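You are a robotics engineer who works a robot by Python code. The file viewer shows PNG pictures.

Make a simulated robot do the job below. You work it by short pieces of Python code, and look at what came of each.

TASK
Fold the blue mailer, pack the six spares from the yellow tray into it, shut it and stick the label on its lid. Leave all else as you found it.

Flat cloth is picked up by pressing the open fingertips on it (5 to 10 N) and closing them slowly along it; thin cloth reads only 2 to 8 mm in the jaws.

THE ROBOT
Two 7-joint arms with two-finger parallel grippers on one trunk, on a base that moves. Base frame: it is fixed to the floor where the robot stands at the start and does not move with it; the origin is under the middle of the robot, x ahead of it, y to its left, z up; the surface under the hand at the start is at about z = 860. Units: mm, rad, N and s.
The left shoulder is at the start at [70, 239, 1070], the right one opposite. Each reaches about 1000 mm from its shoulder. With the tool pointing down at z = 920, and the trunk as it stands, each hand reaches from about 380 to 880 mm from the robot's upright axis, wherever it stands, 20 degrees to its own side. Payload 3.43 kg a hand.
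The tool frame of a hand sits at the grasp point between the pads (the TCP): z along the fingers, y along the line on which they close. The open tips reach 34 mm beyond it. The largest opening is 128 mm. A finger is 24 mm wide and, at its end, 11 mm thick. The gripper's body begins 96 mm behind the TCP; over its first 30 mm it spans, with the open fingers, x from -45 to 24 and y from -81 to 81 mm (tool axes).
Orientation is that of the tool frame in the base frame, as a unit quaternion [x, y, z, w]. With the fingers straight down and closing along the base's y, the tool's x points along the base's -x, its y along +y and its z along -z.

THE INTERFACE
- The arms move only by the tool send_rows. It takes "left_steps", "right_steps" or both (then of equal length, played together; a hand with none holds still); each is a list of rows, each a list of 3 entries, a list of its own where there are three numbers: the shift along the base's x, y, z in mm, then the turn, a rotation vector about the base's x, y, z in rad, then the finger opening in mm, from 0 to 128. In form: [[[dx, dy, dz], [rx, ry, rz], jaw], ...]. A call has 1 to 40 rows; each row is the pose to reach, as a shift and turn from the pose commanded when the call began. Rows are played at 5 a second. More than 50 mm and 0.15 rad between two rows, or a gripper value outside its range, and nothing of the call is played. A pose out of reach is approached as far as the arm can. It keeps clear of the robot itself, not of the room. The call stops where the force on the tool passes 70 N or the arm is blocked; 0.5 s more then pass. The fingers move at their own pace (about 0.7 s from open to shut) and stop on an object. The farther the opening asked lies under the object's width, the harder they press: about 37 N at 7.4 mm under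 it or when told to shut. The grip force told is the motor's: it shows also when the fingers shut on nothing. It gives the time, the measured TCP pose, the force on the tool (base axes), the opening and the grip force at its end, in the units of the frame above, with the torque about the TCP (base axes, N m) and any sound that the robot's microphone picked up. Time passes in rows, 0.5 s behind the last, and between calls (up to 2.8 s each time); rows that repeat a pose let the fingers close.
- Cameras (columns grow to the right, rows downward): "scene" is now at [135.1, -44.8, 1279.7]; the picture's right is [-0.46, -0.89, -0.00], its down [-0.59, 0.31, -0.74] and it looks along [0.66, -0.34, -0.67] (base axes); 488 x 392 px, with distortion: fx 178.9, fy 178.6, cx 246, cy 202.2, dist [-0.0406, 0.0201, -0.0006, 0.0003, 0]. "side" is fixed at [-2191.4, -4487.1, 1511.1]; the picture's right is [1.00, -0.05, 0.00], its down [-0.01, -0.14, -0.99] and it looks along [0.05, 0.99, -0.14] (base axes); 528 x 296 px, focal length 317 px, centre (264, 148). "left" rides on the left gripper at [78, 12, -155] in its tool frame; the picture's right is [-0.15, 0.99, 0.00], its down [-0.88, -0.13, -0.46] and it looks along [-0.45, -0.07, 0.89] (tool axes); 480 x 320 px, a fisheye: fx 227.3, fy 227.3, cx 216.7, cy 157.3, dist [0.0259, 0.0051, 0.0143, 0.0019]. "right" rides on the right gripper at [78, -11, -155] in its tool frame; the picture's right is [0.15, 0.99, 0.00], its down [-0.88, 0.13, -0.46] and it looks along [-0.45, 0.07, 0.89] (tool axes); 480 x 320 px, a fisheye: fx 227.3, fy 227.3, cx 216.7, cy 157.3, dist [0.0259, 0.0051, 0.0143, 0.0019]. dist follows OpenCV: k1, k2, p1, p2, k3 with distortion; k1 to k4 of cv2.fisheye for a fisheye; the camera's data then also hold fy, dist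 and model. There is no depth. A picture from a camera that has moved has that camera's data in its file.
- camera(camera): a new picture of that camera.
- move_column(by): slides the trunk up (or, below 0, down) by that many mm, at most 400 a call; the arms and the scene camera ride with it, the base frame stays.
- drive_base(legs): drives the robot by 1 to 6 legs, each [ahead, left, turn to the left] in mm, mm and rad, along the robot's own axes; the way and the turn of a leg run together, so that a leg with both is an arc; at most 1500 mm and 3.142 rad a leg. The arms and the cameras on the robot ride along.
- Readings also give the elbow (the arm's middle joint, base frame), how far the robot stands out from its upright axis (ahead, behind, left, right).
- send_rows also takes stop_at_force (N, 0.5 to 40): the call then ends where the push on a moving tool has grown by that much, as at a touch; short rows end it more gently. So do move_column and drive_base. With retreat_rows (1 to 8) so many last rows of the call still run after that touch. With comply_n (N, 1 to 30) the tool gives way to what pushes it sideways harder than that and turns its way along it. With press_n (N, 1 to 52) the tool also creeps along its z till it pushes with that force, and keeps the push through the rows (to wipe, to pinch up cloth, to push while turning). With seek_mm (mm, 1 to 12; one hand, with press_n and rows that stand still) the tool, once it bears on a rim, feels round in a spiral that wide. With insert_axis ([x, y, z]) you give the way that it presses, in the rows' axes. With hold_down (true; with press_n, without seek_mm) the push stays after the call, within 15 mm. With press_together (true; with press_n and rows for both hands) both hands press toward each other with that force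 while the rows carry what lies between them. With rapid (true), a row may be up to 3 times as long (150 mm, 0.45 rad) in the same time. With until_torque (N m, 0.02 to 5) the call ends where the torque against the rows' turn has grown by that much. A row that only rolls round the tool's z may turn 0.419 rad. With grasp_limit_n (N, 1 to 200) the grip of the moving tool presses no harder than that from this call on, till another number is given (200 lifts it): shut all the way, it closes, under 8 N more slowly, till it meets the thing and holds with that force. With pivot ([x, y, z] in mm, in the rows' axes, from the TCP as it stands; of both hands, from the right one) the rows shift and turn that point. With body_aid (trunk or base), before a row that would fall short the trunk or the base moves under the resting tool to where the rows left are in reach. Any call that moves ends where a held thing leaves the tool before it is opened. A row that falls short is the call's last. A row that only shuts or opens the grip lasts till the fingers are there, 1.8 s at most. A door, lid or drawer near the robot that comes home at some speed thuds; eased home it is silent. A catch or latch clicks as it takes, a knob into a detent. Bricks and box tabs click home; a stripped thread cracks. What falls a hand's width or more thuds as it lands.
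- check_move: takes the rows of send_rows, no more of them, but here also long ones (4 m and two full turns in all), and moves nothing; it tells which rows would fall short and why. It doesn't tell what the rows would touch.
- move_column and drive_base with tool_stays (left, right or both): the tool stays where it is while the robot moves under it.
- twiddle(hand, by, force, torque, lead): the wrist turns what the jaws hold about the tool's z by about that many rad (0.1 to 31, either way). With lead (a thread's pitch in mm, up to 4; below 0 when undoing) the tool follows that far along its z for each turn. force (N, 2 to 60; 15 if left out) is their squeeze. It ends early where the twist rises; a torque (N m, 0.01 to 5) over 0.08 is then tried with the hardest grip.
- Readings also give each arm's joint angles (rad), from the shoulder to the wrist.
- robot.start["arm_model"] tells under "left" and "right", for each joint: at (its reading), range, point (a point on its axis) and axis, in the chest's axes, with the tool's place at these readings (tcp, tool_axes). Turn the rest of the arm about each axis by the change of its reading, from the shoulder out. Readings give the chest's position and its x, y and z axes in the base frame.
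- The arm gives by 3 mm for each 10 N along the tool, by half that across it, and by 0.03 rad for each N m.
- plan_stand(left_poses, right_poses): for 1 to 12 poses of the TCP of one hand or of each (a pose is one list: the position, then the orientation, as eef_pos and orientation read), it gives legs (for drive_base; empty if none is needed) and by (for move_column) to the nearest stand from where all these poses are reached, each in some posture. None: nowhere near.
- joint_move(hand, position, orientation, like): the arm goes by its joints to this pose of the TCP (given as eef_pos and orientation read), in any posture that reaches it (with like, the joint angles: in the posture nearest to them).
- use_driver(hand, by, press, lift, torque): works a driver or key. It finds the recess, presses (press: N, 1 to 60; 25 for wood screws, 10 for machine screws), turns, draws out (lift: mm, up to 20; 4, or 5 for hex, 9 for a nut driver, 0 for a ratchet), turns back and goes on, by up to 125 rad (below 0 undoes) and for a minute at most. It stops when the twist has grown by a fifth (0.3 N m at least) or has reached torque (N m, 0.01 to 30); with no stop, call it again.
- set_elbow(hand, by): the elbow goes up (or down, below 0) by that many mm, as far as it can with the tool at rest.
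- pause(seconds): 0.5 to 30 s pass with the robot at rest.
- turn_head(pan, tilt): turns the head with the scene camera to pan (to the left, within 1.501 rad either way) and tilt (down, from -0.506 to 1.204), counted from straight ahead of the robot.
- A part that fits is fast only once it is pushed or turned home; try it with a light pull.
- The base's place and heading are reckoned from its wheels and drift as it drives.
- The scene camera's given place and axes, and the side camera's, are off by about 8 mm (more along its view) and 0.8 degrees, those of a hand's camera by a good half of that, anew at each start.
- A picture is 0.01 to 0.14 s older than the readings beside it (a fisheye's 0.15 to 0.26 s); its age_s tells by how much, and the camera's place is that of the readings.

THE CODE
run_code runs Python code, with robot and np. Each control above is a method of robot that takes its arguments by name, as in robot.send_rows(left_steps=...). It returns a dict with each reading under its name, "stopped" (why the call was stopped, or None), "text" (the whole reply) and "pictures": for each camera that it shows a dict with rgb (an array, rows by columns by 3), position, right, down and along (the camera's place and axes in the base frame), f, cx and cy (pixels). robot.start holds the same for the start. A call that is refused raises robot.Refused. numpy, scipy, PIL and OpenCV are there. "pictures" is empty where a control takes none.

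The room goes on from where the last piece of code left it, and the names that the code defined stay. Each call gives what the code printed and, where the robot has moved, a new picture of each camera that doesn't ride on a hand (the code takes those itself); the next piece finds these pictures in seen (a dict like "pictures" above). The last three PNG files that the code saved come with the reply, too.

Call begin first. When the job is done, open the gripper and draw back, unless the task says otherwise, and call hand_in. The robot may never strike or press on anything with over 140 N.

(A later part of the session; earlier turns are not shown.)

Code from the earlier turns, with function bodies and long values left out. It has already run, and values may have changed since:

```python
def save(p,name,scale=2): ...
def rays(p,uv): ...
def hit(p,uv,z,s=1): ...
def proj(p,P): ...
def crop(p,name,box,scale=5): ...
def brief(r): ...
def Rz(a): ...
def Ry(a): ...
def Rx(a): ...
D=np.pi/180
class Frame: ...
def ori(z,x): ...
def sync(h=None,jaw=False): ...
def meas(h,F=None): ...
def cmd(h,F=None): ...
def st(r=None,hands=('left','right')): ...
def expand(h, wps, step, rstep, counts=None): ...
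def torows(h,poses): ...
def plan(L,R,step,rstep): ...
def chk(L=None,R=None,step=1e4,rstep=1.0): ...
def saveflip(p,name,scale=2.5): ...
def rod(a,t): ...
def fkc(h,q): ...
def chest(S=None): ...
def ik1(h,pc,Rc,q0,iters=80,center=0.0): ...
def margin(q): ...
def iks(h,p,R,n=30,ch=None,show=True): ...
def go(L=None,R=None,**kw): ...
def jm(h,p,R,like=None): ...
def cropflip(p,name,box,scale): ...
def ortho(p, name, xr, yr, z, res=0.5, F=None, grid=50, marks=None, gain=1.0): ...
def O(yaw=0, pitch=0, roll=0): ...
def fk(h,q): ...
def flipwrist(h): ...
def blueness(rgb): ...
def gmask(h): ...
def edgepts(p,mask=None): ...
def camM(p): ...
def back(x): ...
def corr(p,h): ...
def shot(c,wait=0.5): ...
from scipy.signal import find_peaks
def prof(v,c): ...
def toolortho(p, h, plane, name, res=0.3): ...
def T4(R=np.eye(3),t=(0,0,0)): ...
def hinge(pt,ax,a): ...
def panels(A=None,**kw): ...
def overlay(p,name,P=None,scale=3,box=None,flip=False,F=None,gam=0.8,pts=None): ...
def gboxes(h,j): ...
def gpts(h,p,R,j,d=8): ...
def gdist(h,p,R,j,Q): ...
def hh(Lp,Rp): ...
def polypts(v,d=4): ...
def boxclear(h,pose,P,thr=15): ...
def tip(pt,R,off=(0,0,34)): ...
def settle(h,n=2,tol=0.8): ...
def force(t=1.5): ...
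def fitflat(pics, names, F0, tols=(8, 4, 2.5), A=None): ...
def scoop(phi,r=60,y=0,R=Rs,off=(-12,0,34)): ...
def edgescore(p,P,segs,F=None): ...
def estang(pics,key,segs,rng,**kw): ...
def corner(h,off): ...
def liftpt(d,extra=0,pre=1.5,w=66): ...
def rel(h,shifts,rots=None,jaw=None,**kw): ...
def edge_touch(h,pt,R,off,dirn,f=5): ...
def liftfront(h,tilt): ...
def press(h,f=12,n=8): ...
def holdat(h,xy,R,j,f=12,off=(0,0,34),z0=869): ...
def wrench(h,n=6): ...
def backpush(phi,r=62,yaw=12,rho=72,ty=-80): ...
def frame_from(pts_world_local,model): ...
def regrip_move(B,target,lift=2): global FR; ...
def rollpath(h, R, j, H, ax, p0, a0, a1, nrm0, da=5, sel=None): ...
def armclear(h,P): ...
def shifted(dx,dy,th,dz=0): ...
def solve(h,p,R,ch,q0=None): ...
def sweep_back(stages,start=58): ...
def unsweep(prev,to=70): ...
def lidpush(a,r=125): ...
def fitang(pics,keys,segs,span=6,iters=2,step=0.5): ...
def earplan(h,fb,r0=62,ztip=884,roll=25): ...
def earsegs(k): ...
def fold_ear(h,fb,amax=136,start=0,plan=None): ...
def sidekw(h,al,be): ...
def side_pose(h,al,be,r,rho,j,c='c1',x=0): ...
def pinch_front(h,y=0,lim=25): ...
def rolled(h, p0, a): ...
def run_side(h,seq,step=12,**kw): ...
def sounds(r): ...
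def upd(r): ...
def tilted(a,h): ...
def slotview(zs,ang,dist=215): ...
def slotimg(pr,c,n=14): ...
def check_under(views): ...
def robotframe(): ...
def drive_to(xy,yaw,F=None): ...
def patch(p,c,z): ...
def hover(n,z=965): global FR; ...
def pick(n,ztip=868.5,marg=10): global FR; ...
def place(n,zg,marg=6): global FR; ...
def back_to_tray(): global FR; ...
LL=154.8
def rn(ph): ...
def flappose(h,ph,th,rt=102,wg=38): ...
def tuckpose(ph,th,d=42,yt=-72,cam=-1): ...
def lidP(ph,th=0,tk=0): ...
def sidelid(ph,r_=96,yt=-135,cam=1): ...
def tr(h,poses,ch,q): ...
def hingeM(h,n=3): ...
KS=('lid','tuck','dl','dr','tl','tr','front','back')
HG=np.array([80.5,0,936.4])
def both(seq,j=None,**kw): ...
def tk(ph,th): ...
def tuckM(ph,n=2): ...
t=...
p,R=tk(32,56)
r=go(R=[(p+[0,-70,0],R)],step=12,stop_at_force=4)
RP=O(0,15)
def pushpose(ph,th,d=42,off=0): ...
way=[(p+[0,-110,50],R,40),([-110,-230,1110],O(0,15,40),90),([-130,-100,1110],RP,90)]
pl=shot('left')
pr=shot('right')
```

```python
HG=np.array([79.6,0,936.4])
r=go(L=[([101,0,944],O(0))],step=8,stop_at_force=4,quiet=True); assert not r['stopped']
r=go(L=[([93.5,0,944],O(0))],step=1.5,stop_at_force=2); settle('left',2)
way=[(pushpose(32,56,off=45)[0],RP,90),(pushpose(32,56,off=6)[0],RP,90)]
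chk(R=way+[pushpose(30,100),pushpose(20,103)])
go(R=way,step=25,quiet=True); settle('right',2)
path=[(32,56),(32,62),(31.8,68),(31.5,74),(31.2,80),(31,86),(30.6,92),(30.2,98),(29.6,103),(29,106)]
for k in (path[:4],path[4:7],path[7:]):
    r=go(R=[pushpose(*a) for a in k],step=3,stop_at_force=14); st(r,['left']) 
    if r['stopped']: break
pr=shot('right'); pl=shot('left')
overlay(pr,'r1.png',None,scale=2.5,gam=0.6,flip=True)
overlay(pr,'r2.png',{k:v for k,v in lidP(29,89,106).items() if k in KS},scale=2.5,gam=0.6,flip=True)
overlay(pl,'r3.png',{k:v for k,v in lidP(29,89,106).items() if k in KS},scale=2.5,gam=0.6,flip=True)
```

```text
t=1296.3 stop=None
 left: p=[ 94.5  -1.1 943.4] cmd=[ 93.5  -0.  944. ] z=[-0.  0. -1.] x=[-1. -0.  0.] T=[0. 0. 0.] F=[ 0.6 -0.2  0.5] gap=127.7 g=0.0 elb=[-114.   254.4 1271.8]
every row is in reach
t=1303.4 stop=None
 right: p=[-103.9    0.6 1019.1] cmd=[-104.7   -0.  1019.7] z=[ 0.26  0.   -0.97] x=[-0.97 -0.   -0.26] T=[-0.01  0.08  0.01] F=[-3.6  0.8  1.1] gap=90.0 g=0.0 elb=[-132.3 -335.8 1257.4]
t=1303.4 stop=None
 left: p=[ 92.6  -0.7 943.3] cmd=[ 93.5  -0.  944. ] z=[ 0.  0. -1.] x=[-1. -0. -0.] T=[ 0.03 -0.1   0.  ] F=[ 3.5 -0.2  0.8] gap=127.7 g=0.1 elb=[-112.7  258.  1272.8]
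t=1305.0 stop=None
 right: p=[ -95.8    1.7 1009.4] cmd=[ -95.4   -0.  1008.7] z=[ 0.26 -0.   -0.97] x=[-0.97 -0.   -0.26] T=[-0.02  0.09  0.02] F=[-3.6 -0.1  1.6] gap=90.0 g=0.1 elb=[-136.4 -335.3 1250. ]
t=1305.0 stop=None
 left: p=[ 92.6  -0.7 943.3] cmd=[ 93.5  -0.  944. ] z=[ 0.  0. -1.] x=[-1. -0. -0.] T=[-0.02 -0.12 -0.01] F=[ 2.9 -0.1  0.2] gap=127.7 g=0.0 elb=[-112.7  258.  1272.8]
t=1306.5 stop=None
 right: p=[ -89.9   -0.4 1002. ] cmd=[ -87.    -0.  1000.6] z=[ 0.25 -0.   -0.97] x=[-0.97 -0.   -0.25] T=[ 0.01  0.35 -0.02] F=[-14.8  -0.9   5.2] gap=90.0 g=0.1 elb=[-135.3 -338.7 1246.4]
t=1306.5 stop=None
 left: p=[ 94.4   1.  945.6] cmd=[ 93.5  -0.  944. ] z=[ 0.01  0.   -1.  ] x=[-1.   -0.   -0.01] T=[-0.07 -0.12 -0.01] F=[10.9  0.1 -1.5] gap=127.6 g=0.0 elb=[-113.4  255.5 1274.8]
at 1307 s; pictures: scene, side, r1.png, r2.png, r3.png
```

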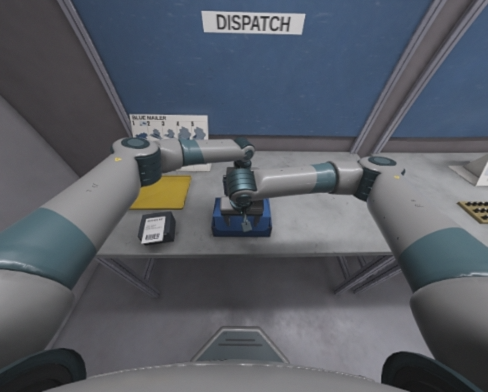

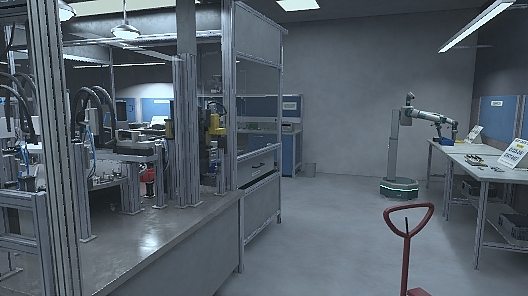

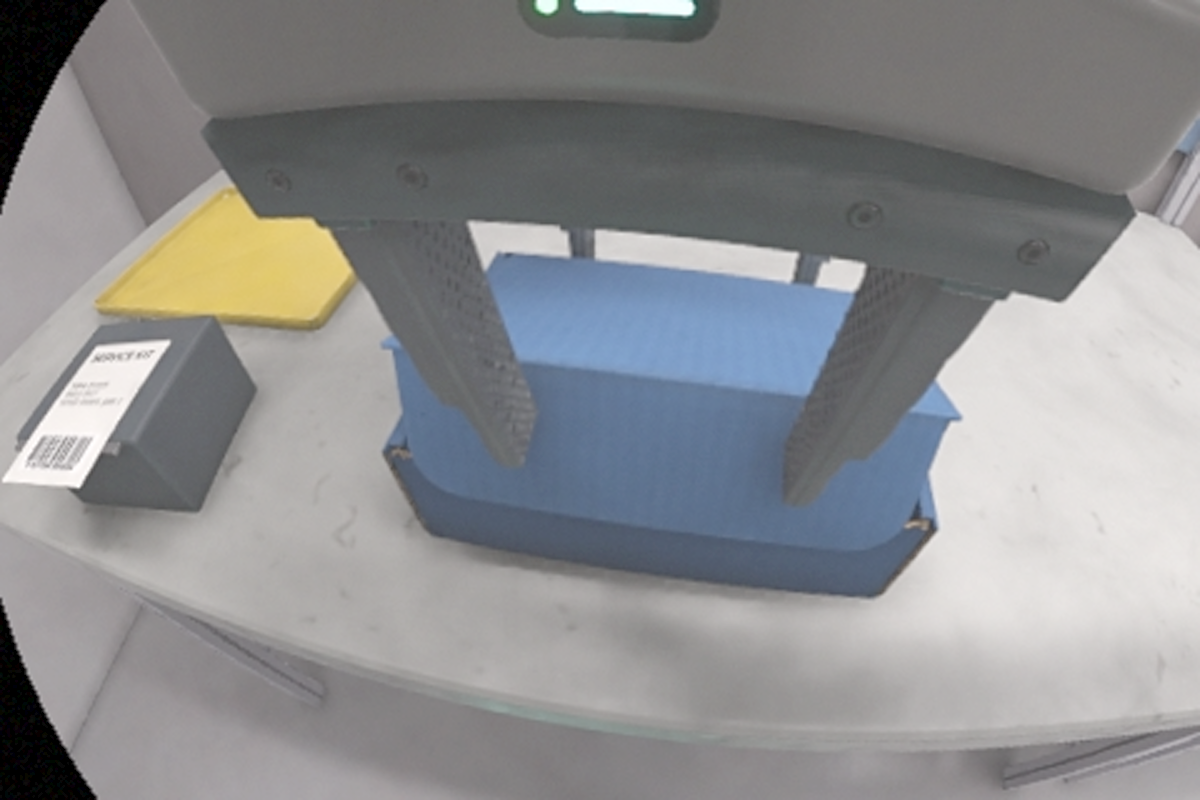

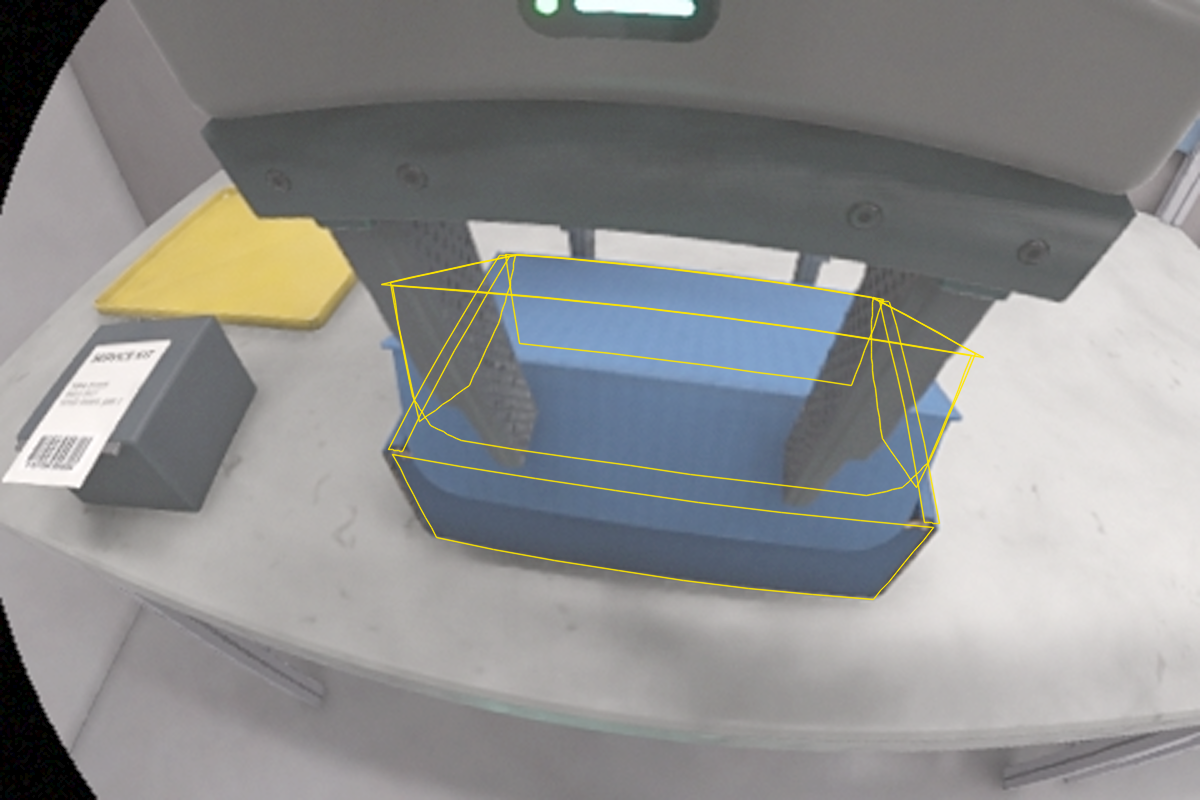

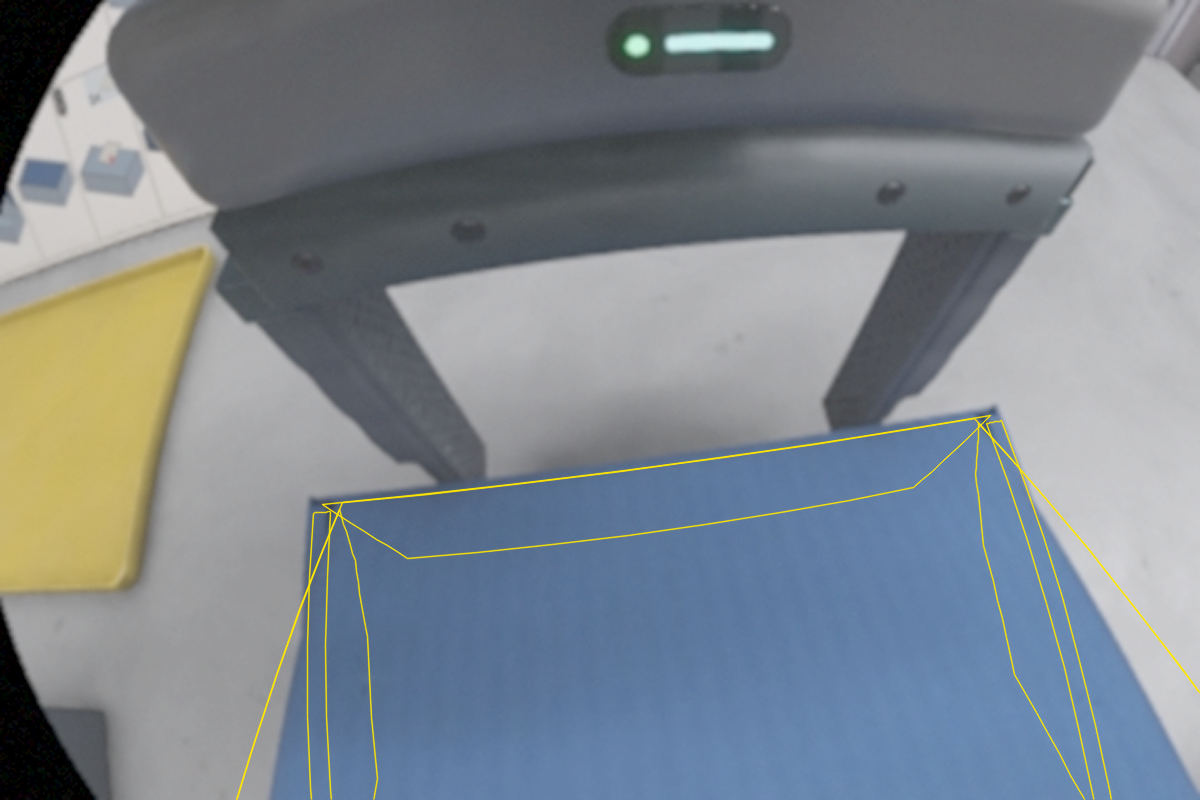

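```python
def fitlid(pics,phr,thr):
    best=[]
    for ph in phr:
        s=sum(edgescore(p,lidP(ph,89,60),[('lid',1,2)]) for p in pics); best.append(s)
    ph=phr[int(np.argmax(best))]
    s2=[sum(edgescore(p,lidP(ph,89,th),[('tuck',3,4),('tuck',2,3),('tuck',4,5)]) for p in pics) for th in thr]
    i,_=find_peaks(np.r_[0,s2,0]); i=i-1; i=i[np.argsort(-np.array(s2)[i])][:3]
    print('phi',ph,round(max(best),1),'theta',[(thr[k],round(s2[k],1)) for k in i]); return ph,thr[i[0]]
print(fitlid([pr],np.arange(14,30,0.5),np.arange(80,110,1.)), corner('right',(-12,0,34)))
p=cmd('right')[0]
go(R=[(p+[-6,0,3],RP),(p+[-12,0,9],RP),(p+[-20,0,22],RP),(p+[-28,0,40],RP)],step=4); sync('right')
pr=shot('right'); ph,th=fitlid([pr],np.arange(14,40,0.5),np.arange(50,90,1.))
overlay(pr,'r1.png',{k:v for k,v in lidP(ph,89,th).items() if k in KS},scale=2.5,gam=0.6,flip=True); st()
```

```text
phi 20.0 20.5 theta [(np.float64(93.0), np.float32(20.9)), (np.float64(80.0), np.float32(3.1)), (np.float64(100.0), np.float32(1.5))]
(np.float64(20.0), np.float64(93.0)) [-69.8  -0.4 971.8]
t=1310.7 stop=None
 right: p=[-113.8   -0.7 1040.3] cmd=[-115.    -0.  1040.6] z=[ 0.26  0.   -0.97] x=[-0.97 -0.   -0.26] T=[-0.01  0.02 -0.01] F=[0.7 0.2 0.7] gap=90.0 g=0.1 elb=[-132.1 -335.9 1267.8]
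phi 36.5 28.7 theta [(np.float64(56.0), np.float32(5.2)), (np.float64(75.0), np.float32(5.1)), (np.float64(64.0), np.float32(4.3))]
t=1311.2 stop=None
 left: p=[ 93.4   1.4 943.4] cmd=[ 93.5  -0.  944. ] z=[ 0.  0. -1.] x=[-1.   -0.01 -0.  ] T=[ 0.03 -0.1   0.06] F=[2.8 0.2 0.3] gap=127.7 g=0.0 elb=[-114.8  257.7 1271.3]
 right: p=[-113.7   -0.8 1040.3] cmd=[-113.8   -0.7 1040.3] z=[ 0.26  0.   -0.97] x=[-0.97 -0.   -0.26] T=[ 0.01  0.   -0.02] F=[-0.3 -0.7  1.2] gap=90.0 g=0.1 elb=[-132.1 -335.9 1267.8]
at 1311 s; pictures: scene, side, r1.png
```

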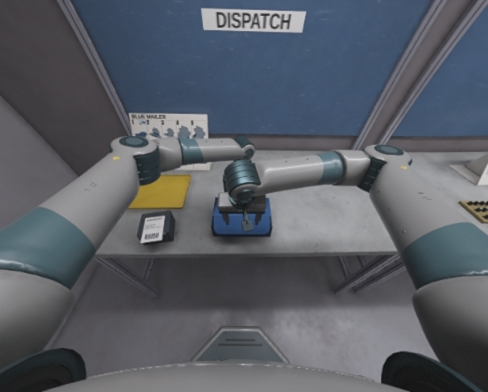

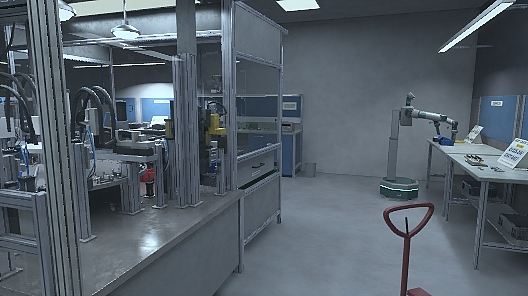

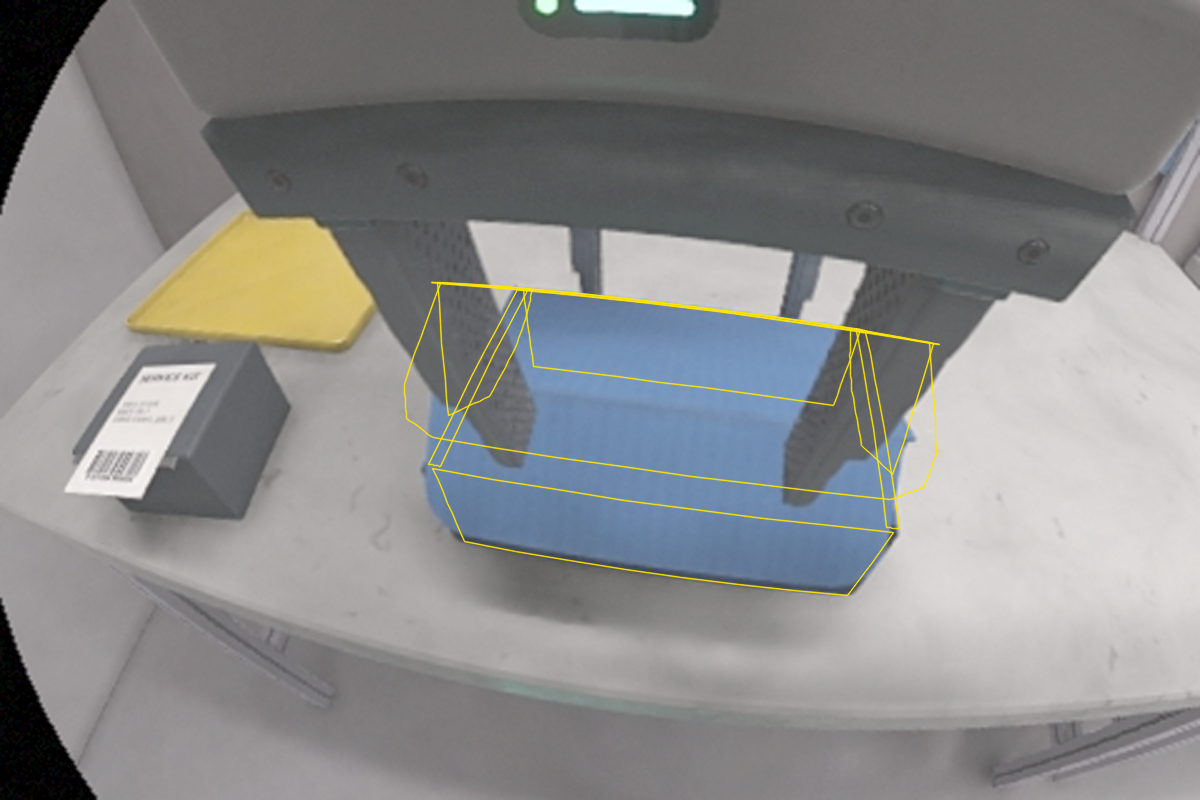

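```python
pr=shot('right'); pl=shot('left')
phr=np.arange(14,33,0.5)
print([(a,round(float(edgescore(pl,lidP(a,89,60),[('lid',0,1),('lid',2,3)])),1),round(float(edgescore(pr,lidP(a,89,60),[('lid',1,2)])),1)) for a in phr])
ph,th=fitlid([pr],np.arange(16,30,0.5),np.arange(50,80,1.))
overlay(pr,'r1.png',{k:v for k,v in lidP(ph,89,th).items() if k in KS},scale=2.5,gam=0.6,flip=True)
overlay(pl,'r2.png',{k:v for k,v in lidP(ph,89,th).items() if k in KS},scale=2.5,gam=0.6,flip=True)
```

```text
[(np.float64(14.0), 2.8, 1.5), (np.float64(14.5), 3.0, 1.0), (np.float64(15.0), 3.3, 1.3), (np.float64(15.5), 3.8, 1.8), (np.float64(16.0), 4.6, 1.5), (np.float64(16.5), 5.2, 1.8), (np.float64(17.0), 6.3, 2.8), (np.float64(17.5), 7.5, 1.7), (np.float64(18.0), 9.0, 3.2), (np.float64(18.5), 10.8, 3.8), (np.float64(19.0), 13.0, 4.1), (np.float64(19.5), 15.6, 3.3), (np.float64(20.0), 17.0, 5.2), (np.float64(20.5), 16.4, 8.8), (np.float64(21.0), 16.8, 9.9), (np.float64(21.5), 12.3, 8.2), (np.float64(22.0), 10.4, 4.4), (np.float64(22.5), 10.7, 2.5), (np.float64(23.0), 11.0, 1.9), (np.float64(23.5), 10.6, 2.0), (np.float64(24.0), 9.8, 1.5), (np.float64(24.5), 8.9, 2.1), (np.float64(25.0), 8.0, 1.8), (np.float64(25.5), 7.2, 1.3), (np.float64(26.0), 6.6, 1.5), (np.float64(26.5), 6.1, 1.5), (np.float64(27.0), 5.8, 1.5), (np.float64(27.5), 5.8, 2.0), (np.float64(28.0), 5.8, 2.5), (np.float64(28.5), 5.7, 2.8), (np.float64(29.0), 5.5, 3.6), (np.float64(29.5), 5.6, 3.8), (np.float64(30.0), 5.7, 4.6), (np.float64(30.5), 5.7, 4.8), (np.float64(31.0), 5.6, 4.6), (np.float64(31.5), 5.5, 4.8), (np.float64(32.0), 5.4, 3.6), (np.float64(32.5), 5.5, 3.9)]
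phi 21.0 9.9 theta [(np.float64(62.0), np.float32(33.8)), (np.float64(79.0), np.float32(2.0))]
at 1312 s; pictures: scene, side, r1.png, r2.png
```

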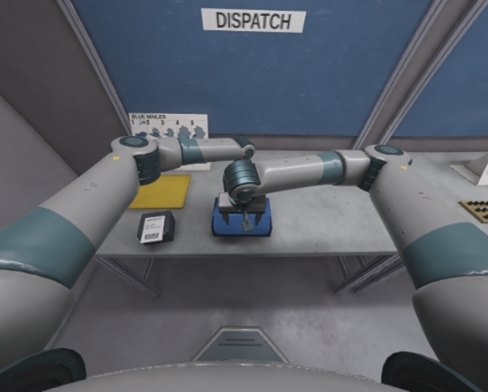

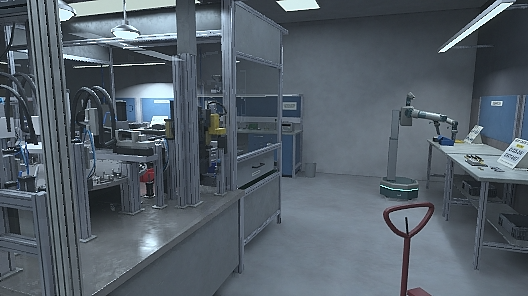

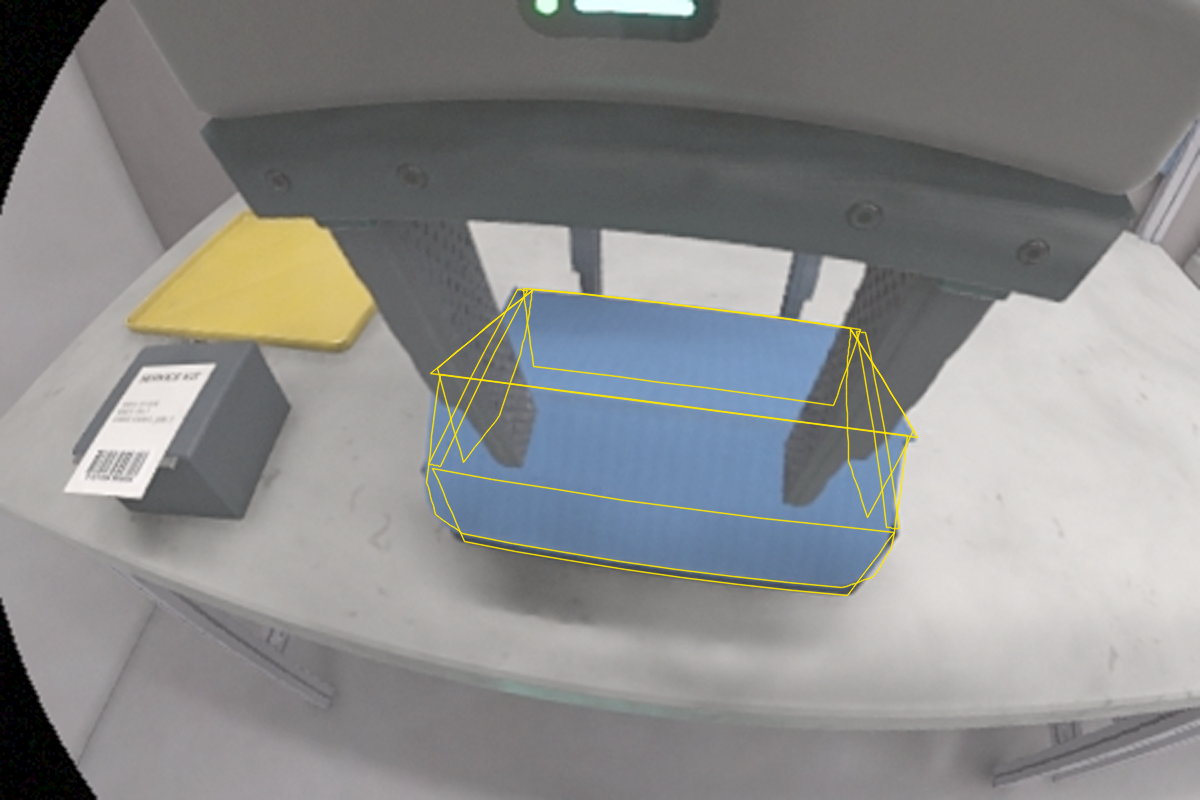

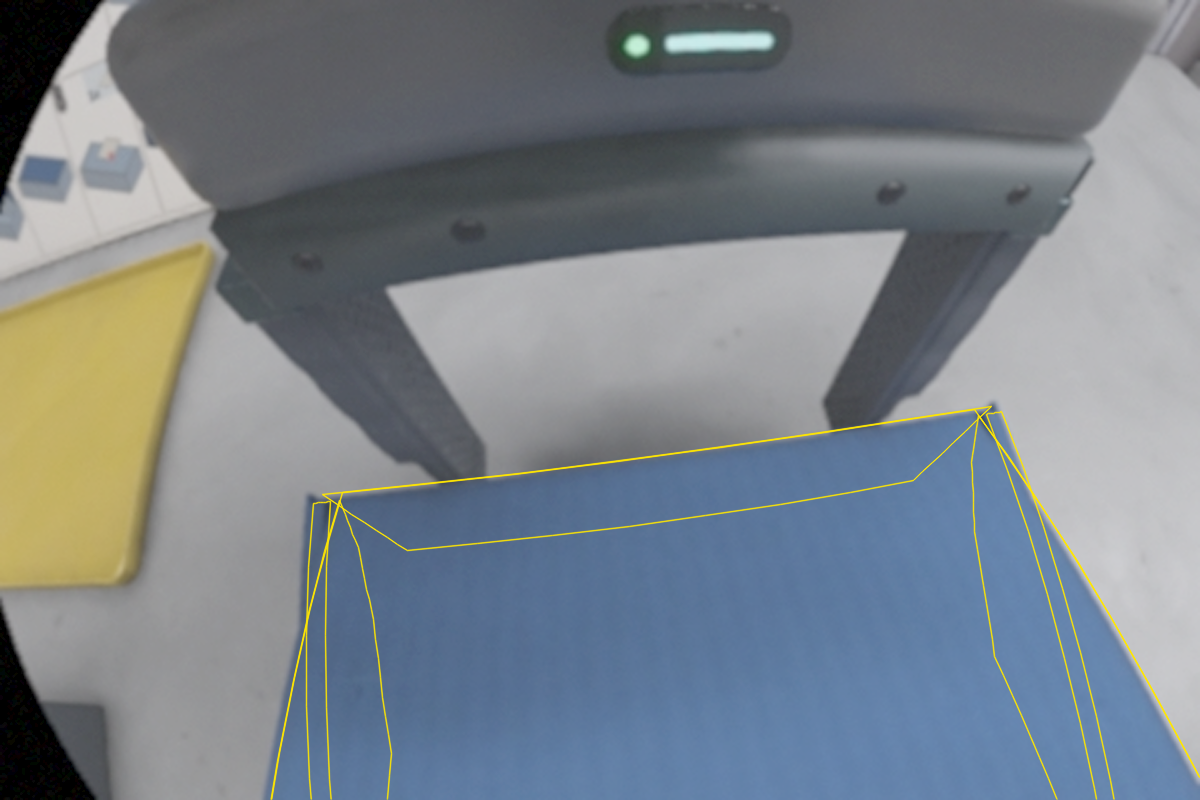

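```python
dd=50
go(R=[pushpose(21,62,dd,off=25),pushpose(21,62,dd,off=5)],step=10,quiet=True); settle('right',2)
path=[(21,62,dd,0),(21,68,dd,-1),(21,74,dd,-1.5),(21,80,dd,-2),(21,86,dd,-2.5),(21.5,89,dd,-2.5)]
r=go(R=[pushpose(*a) for a in path],step=4,stop_at_force=12); st(r,['left'])
def look(phr=np.arange(12,34,0.5),thr=np.arange(70,115,1.)):
    pr=shot('right'); ph,th=fitlid([pr],phr,thr)
    c=corner('right',(-12,0,34)); cr=HG+rn(ph)[0]*LL
    print('d',np.round(np.linalg.norm((c-cr)[[0,2]]),1),'tip',lidP(ph,89,th)['tuck'][3],force(1))
    overlay(pr,'r1.png',None,scale=2.5,gam=0.6,flip=True)
    overlay(pr,'r2.png',{k:v for k,v in lidP(ph,89,th).items() if k in KS},scale=2.5,gam=0.6,flip=True); return ph,th
look(np.arange(12,26,0.5))
```

```text
t=1317.7 stop=None
 right: p=[-104.7    0.5  977.6] cmd=[-102.9    0.   976.3] z=[ 0.26 -0.   -0.97] x=[-0.97  0.   -0.26] T=[0.02 0.04 0.12] F=[-3.   0.5  1.3] gap=90.0 g=0.1 elb=[-137.2 -334.3 1231.9]
t=1317.7 stop=None
 left: p=[ 93.2   1.5 943.6] cmd=[ 93.5  -0.  944. ] z=[ 0.  0. -1.] x=[-1.   -0.01 -0.  ] T=[-0.03 -0.09  0.02] F=[3.2 0.2 0.1] gap=127.7 g=0.0 elb=[-113.9  258.5 1272.5]
phi 20.0 22.5 theta [(np.float64(87.0), np.float32(13.8)), (np.float64(70.0), np.float32(7.7)), (np.float64(109.0), np.float32(0.6))]
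d 45.4 tip [-92.6 -85.  925.5] {'left': array([3.2, 0.4, 0. ]), 'right': array([-2.6,  0.3,  0.8])}
at 1319 s; pictures: scene, side, r1.png, r2.png
```

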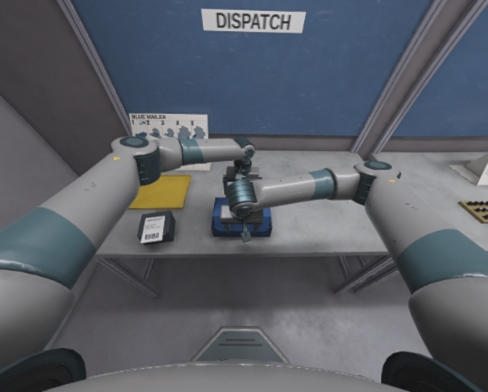

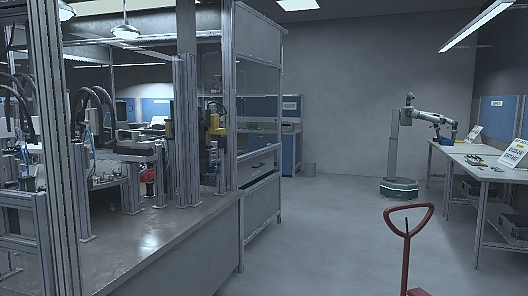

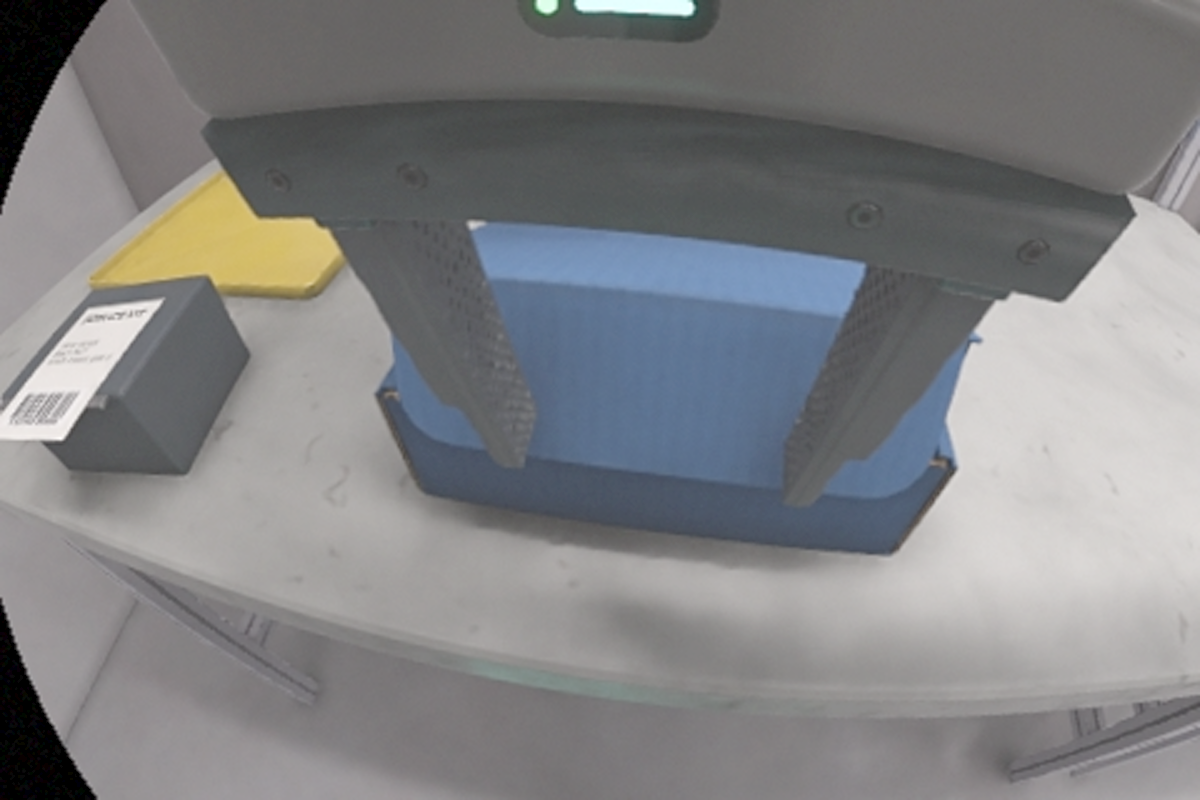

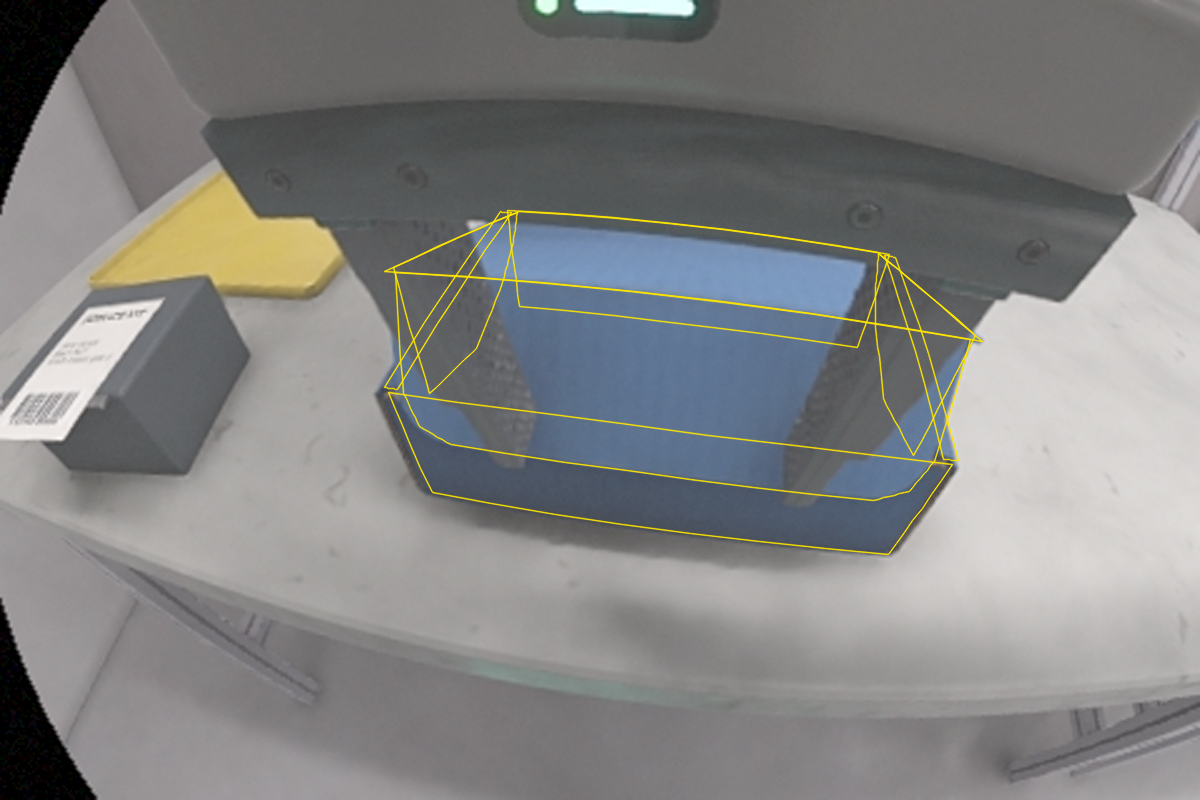

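```python
dd=45.5
path=[(20,90,dd,-2.5),(20.5,93,dd,-2.5),(23,94.5,dd,-2.5),(26,96,dd,-2.5),(29,98,dd,-2.5)]
r=go(R=[pushpose(*a) for a in path],step=4,stop_at_force=10); st(r,['left'])
look(np.arange(14,31,0.5))
```

```text
t=1321.6 stop=None
 right: p=[-94.2  -0.4 998.7] cmd=[-91.5  -0.  998.3] z=[ 0.25 -0.   -0.97] x=[-0.97  0.   -0.25] T=[0.04 0.1  0.21] F=[-4.9 -0.4  1.2] gap=90.0 g=0.2 elb=[-134.3 -337.8 1246.1]
t=1321.6 stop=None
 left: p=[ 93.2   1.5 943.7] cmd=[ 93.5  -0.  944. ] z=[ 0.  0. -1.] x=[-1.   -0.01 -0.  ] T=[-0.02 -0.11  0.  ] F=[ 3.6 -0.4  0.5] gap=127.7 g=0.0 elb=[-113.9  258.5 1272.5]
phi 20.5 21.1 theta [(np.float64(93.0), np.float32(20.6)), (np.float64(70.0), np.float32(15.2)), (np.float64(108.0), np.float32(1.3))]
d 23.2 tip [-85.9 -85.  924.4] {'left': array([3. , 0.1, 0.1]), 'right': array([-4.9,  0.1,  1.3])}
at 1323 s; pictures: scene, side, r1.png, r2.png
```

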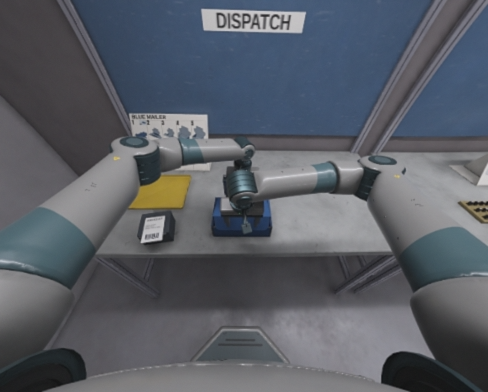

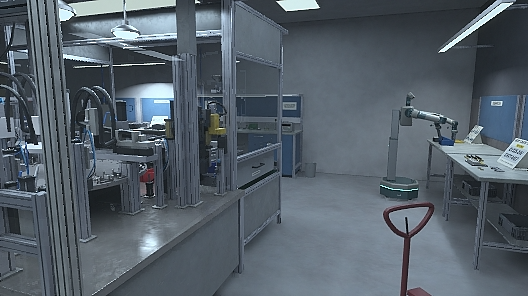

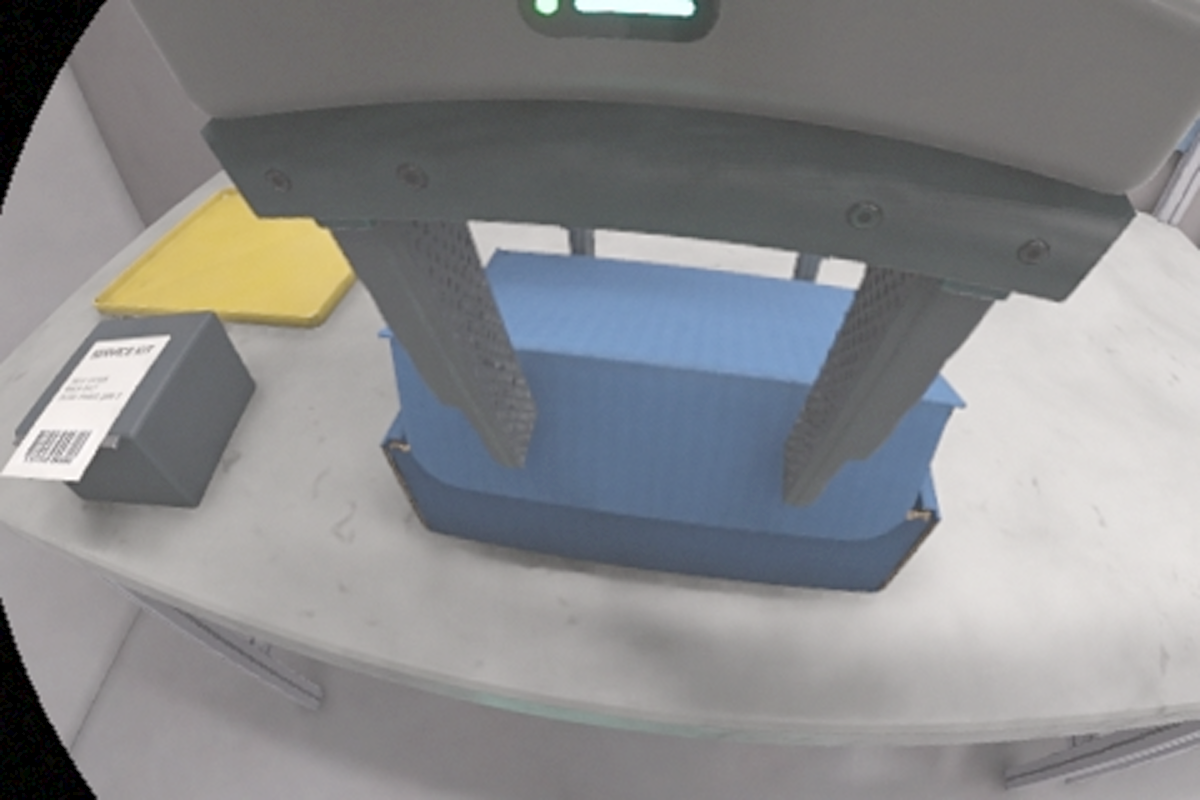

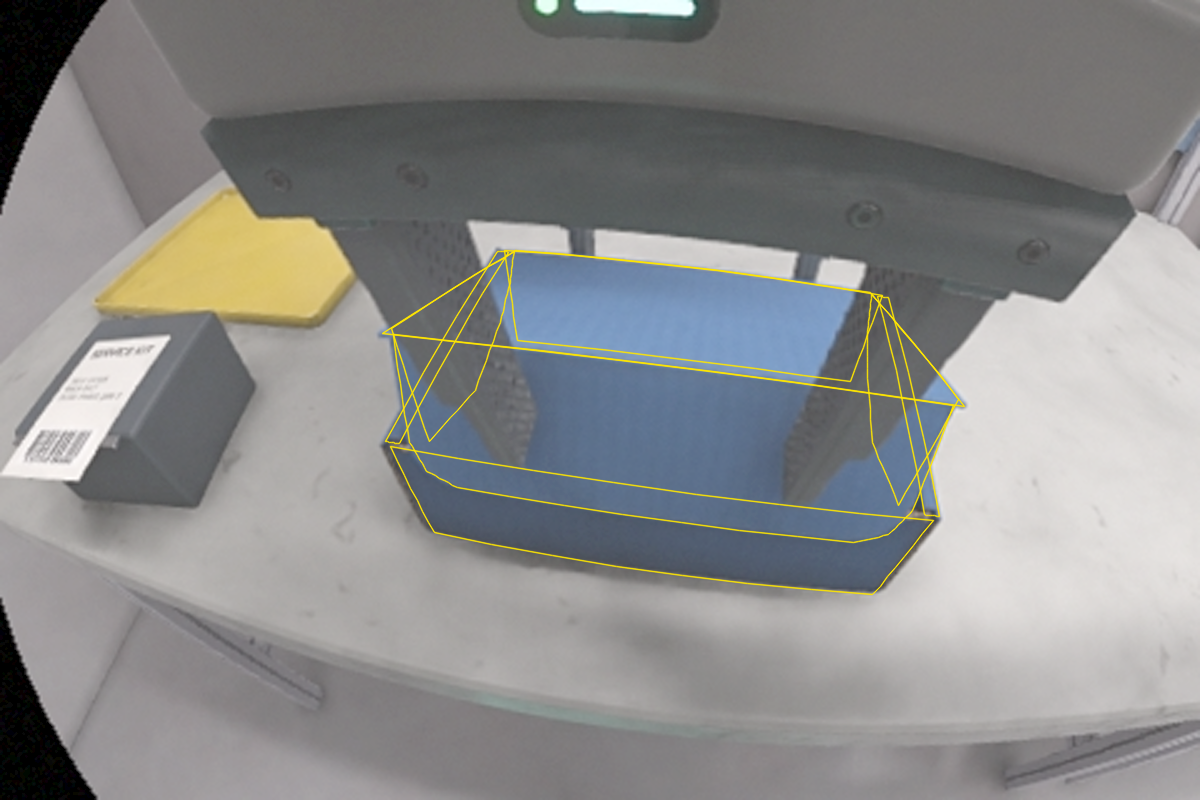

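```python
def arc_about_hinge(h,dphis,off=(-12,0,34),extra=(0,0,0)):
    p,R,j=cmd(h); c=p+R@np.array(off,float)+np.array(extra,float)
    return [(tip(HG+Ry(a*D)@(c-HG),R,off),R) for a in dphis]
w=arc_about_hinge('right',[0,1.5,3,4.5,6],extra=(-0.6,0,0)); print(np.round([x[0] for x in w],1))
r=go(R=w,step=4,stop_at_force=10); st(r,['left'])
look(np.arange(14,31,0.5))
```

```text
[[ -92.1   -0.   998.3]
 [ -91.2   -0.  1002.3]
 [ -90.2   -0.  1006.2]
 [ -89.1   -0.  1010.1]
 [ -87.9   -0.  1013.9]]
t=1325.4 stop=None
 right: p=[ -90.5    0.1 1015.6] cmd=[ -87.9   -0.  1013.9] z=[ 0.25 -0.   -0.97] x=[-0.97  0.   -0.25] T=[0.09 0.12 0.21] F=[-6.4  0.2  2.2] gap=90.0 g=0.0 elb=[-133.9 -338.4 1255.7]
t=1325.4 stop=None
 left: p=[ 93.2   1.5 943.9] cmd=[ 93.5  -0.  944. ] z=[ 0.01  0.   -1.  ] x=[-1.   -0.   -0.01] T=[-0.01 -0.17  0.02] F=[ 4.1  0.2 -0.5] gap=127.7 g=0.1 elb=[-113.9  258.5 1272.5]
phi 20.5 15.4 theta [(np.float64(83.0), np.float32(24.5)), (np.float64(70.0), np.float32(17.6)), (np.float64(97.0), np.float32(1.3))]
d 6.6 tip [-97.1 -85.  929. ] {'left': array([3.8, 0.1, 0.2]), 'right': array([-6.4,  0.1,  3.1])}
at 1327 s; pictures: scene, side, r1.png, r2.png
```

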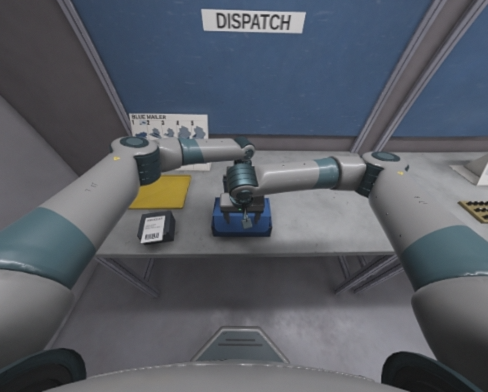

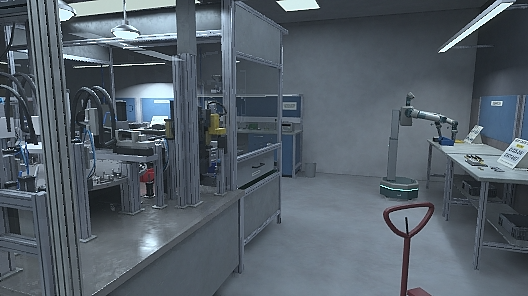

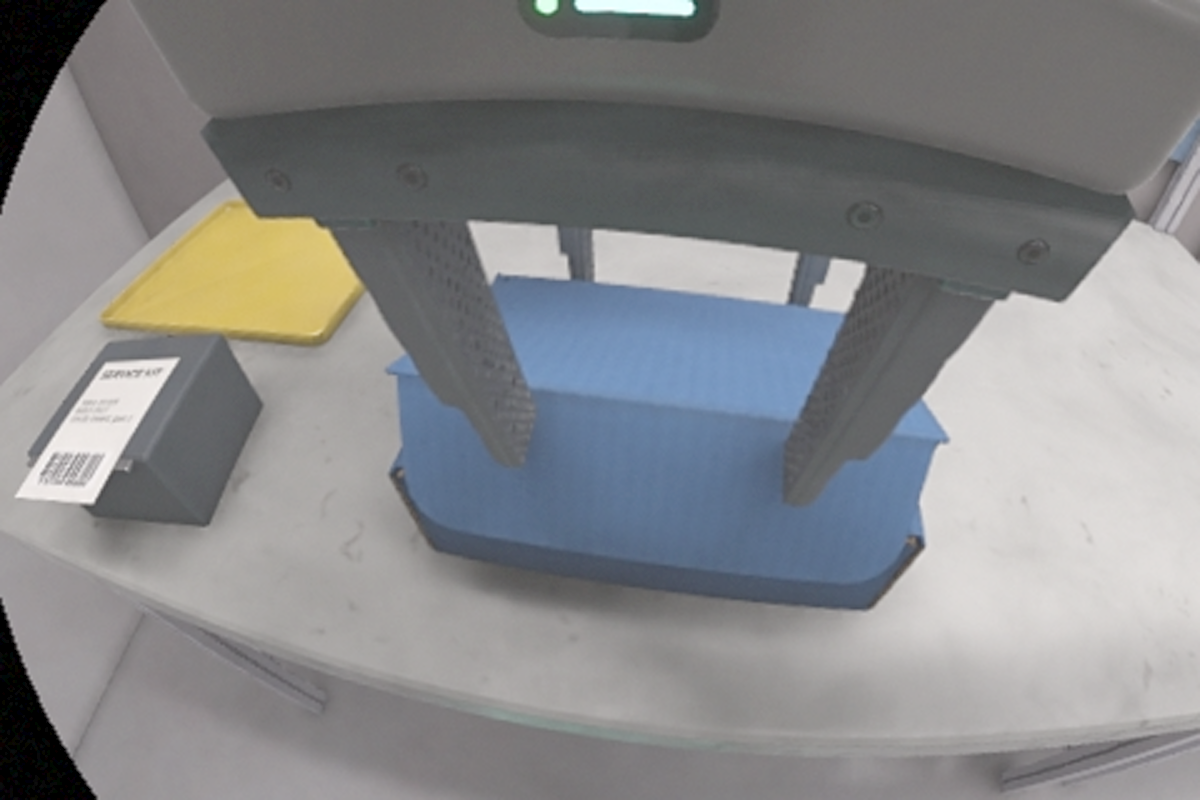

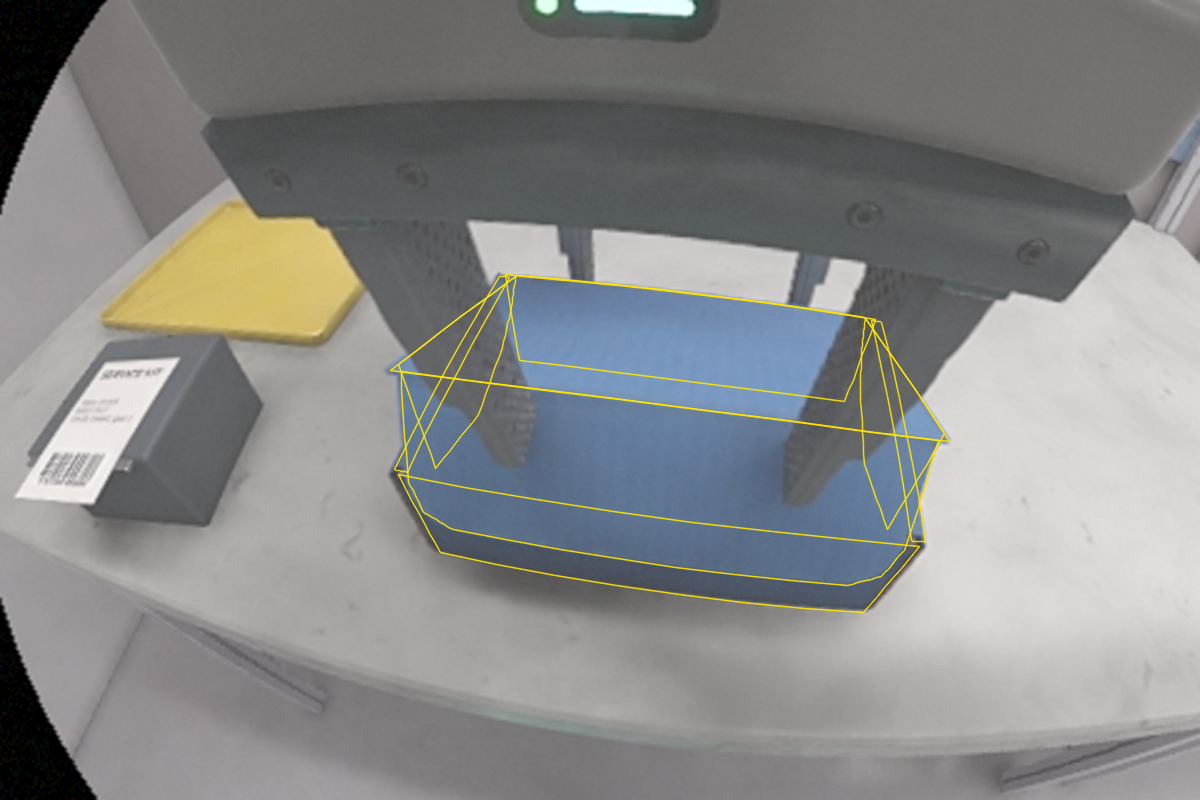

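```python
p=cmd('right')[0]
go(R=[(p+[-5,0,2],RP),(p+[-14,0,10],RP),(p+[-35,0,20],RP)],step=4,quiet=True); sync('right')
ph,th=look(np.arange(16,28,0.5),np.arange(52,76,1.))
def tucktip(ph,th):
    r,n=rn(ph); return HG+r*LL+(r*np.cos(th*D)+n*np.sin(th*D))*69.4
RH=O(0,35)
def hookpose(ph,th,dep=13,back=0): return tip(tucktip(ph,th)+[-back,0,0],RH,(-12,0,34-dep)),RH
way=[(hookpose(ph,th,back=40)[0]+[0,0,45],RH),hookpose(ph,th,back=22),hookpose(ph,th,back=2),hookpose(32,th)]
print(np.round([w[0] for w in way])); chk(R=way)
for w in way[:3]: print(boxclear('right',w+(90,),lidP(ph,89,th)))
```

```text
phi 21.0 12.1 theta [(np.float64(69.0), np.float32(39.8))]
d 40.0 tip [-111.   -85.   940.3] {'left': array([ 2.2,  0.4, -0.1]), 'right': array([ 0.1, -0.2, -0. ])}
[[-173.    0.  996.]
 [-155.    0.  951.]
 [-135.    0.  951.]
 [-129.    0.  987.]]
every row is in reach
{}
{}
{'tuck': (1.9, 5)}
at 1331 s; pictures: scene, side, r1.png, r2.png
```

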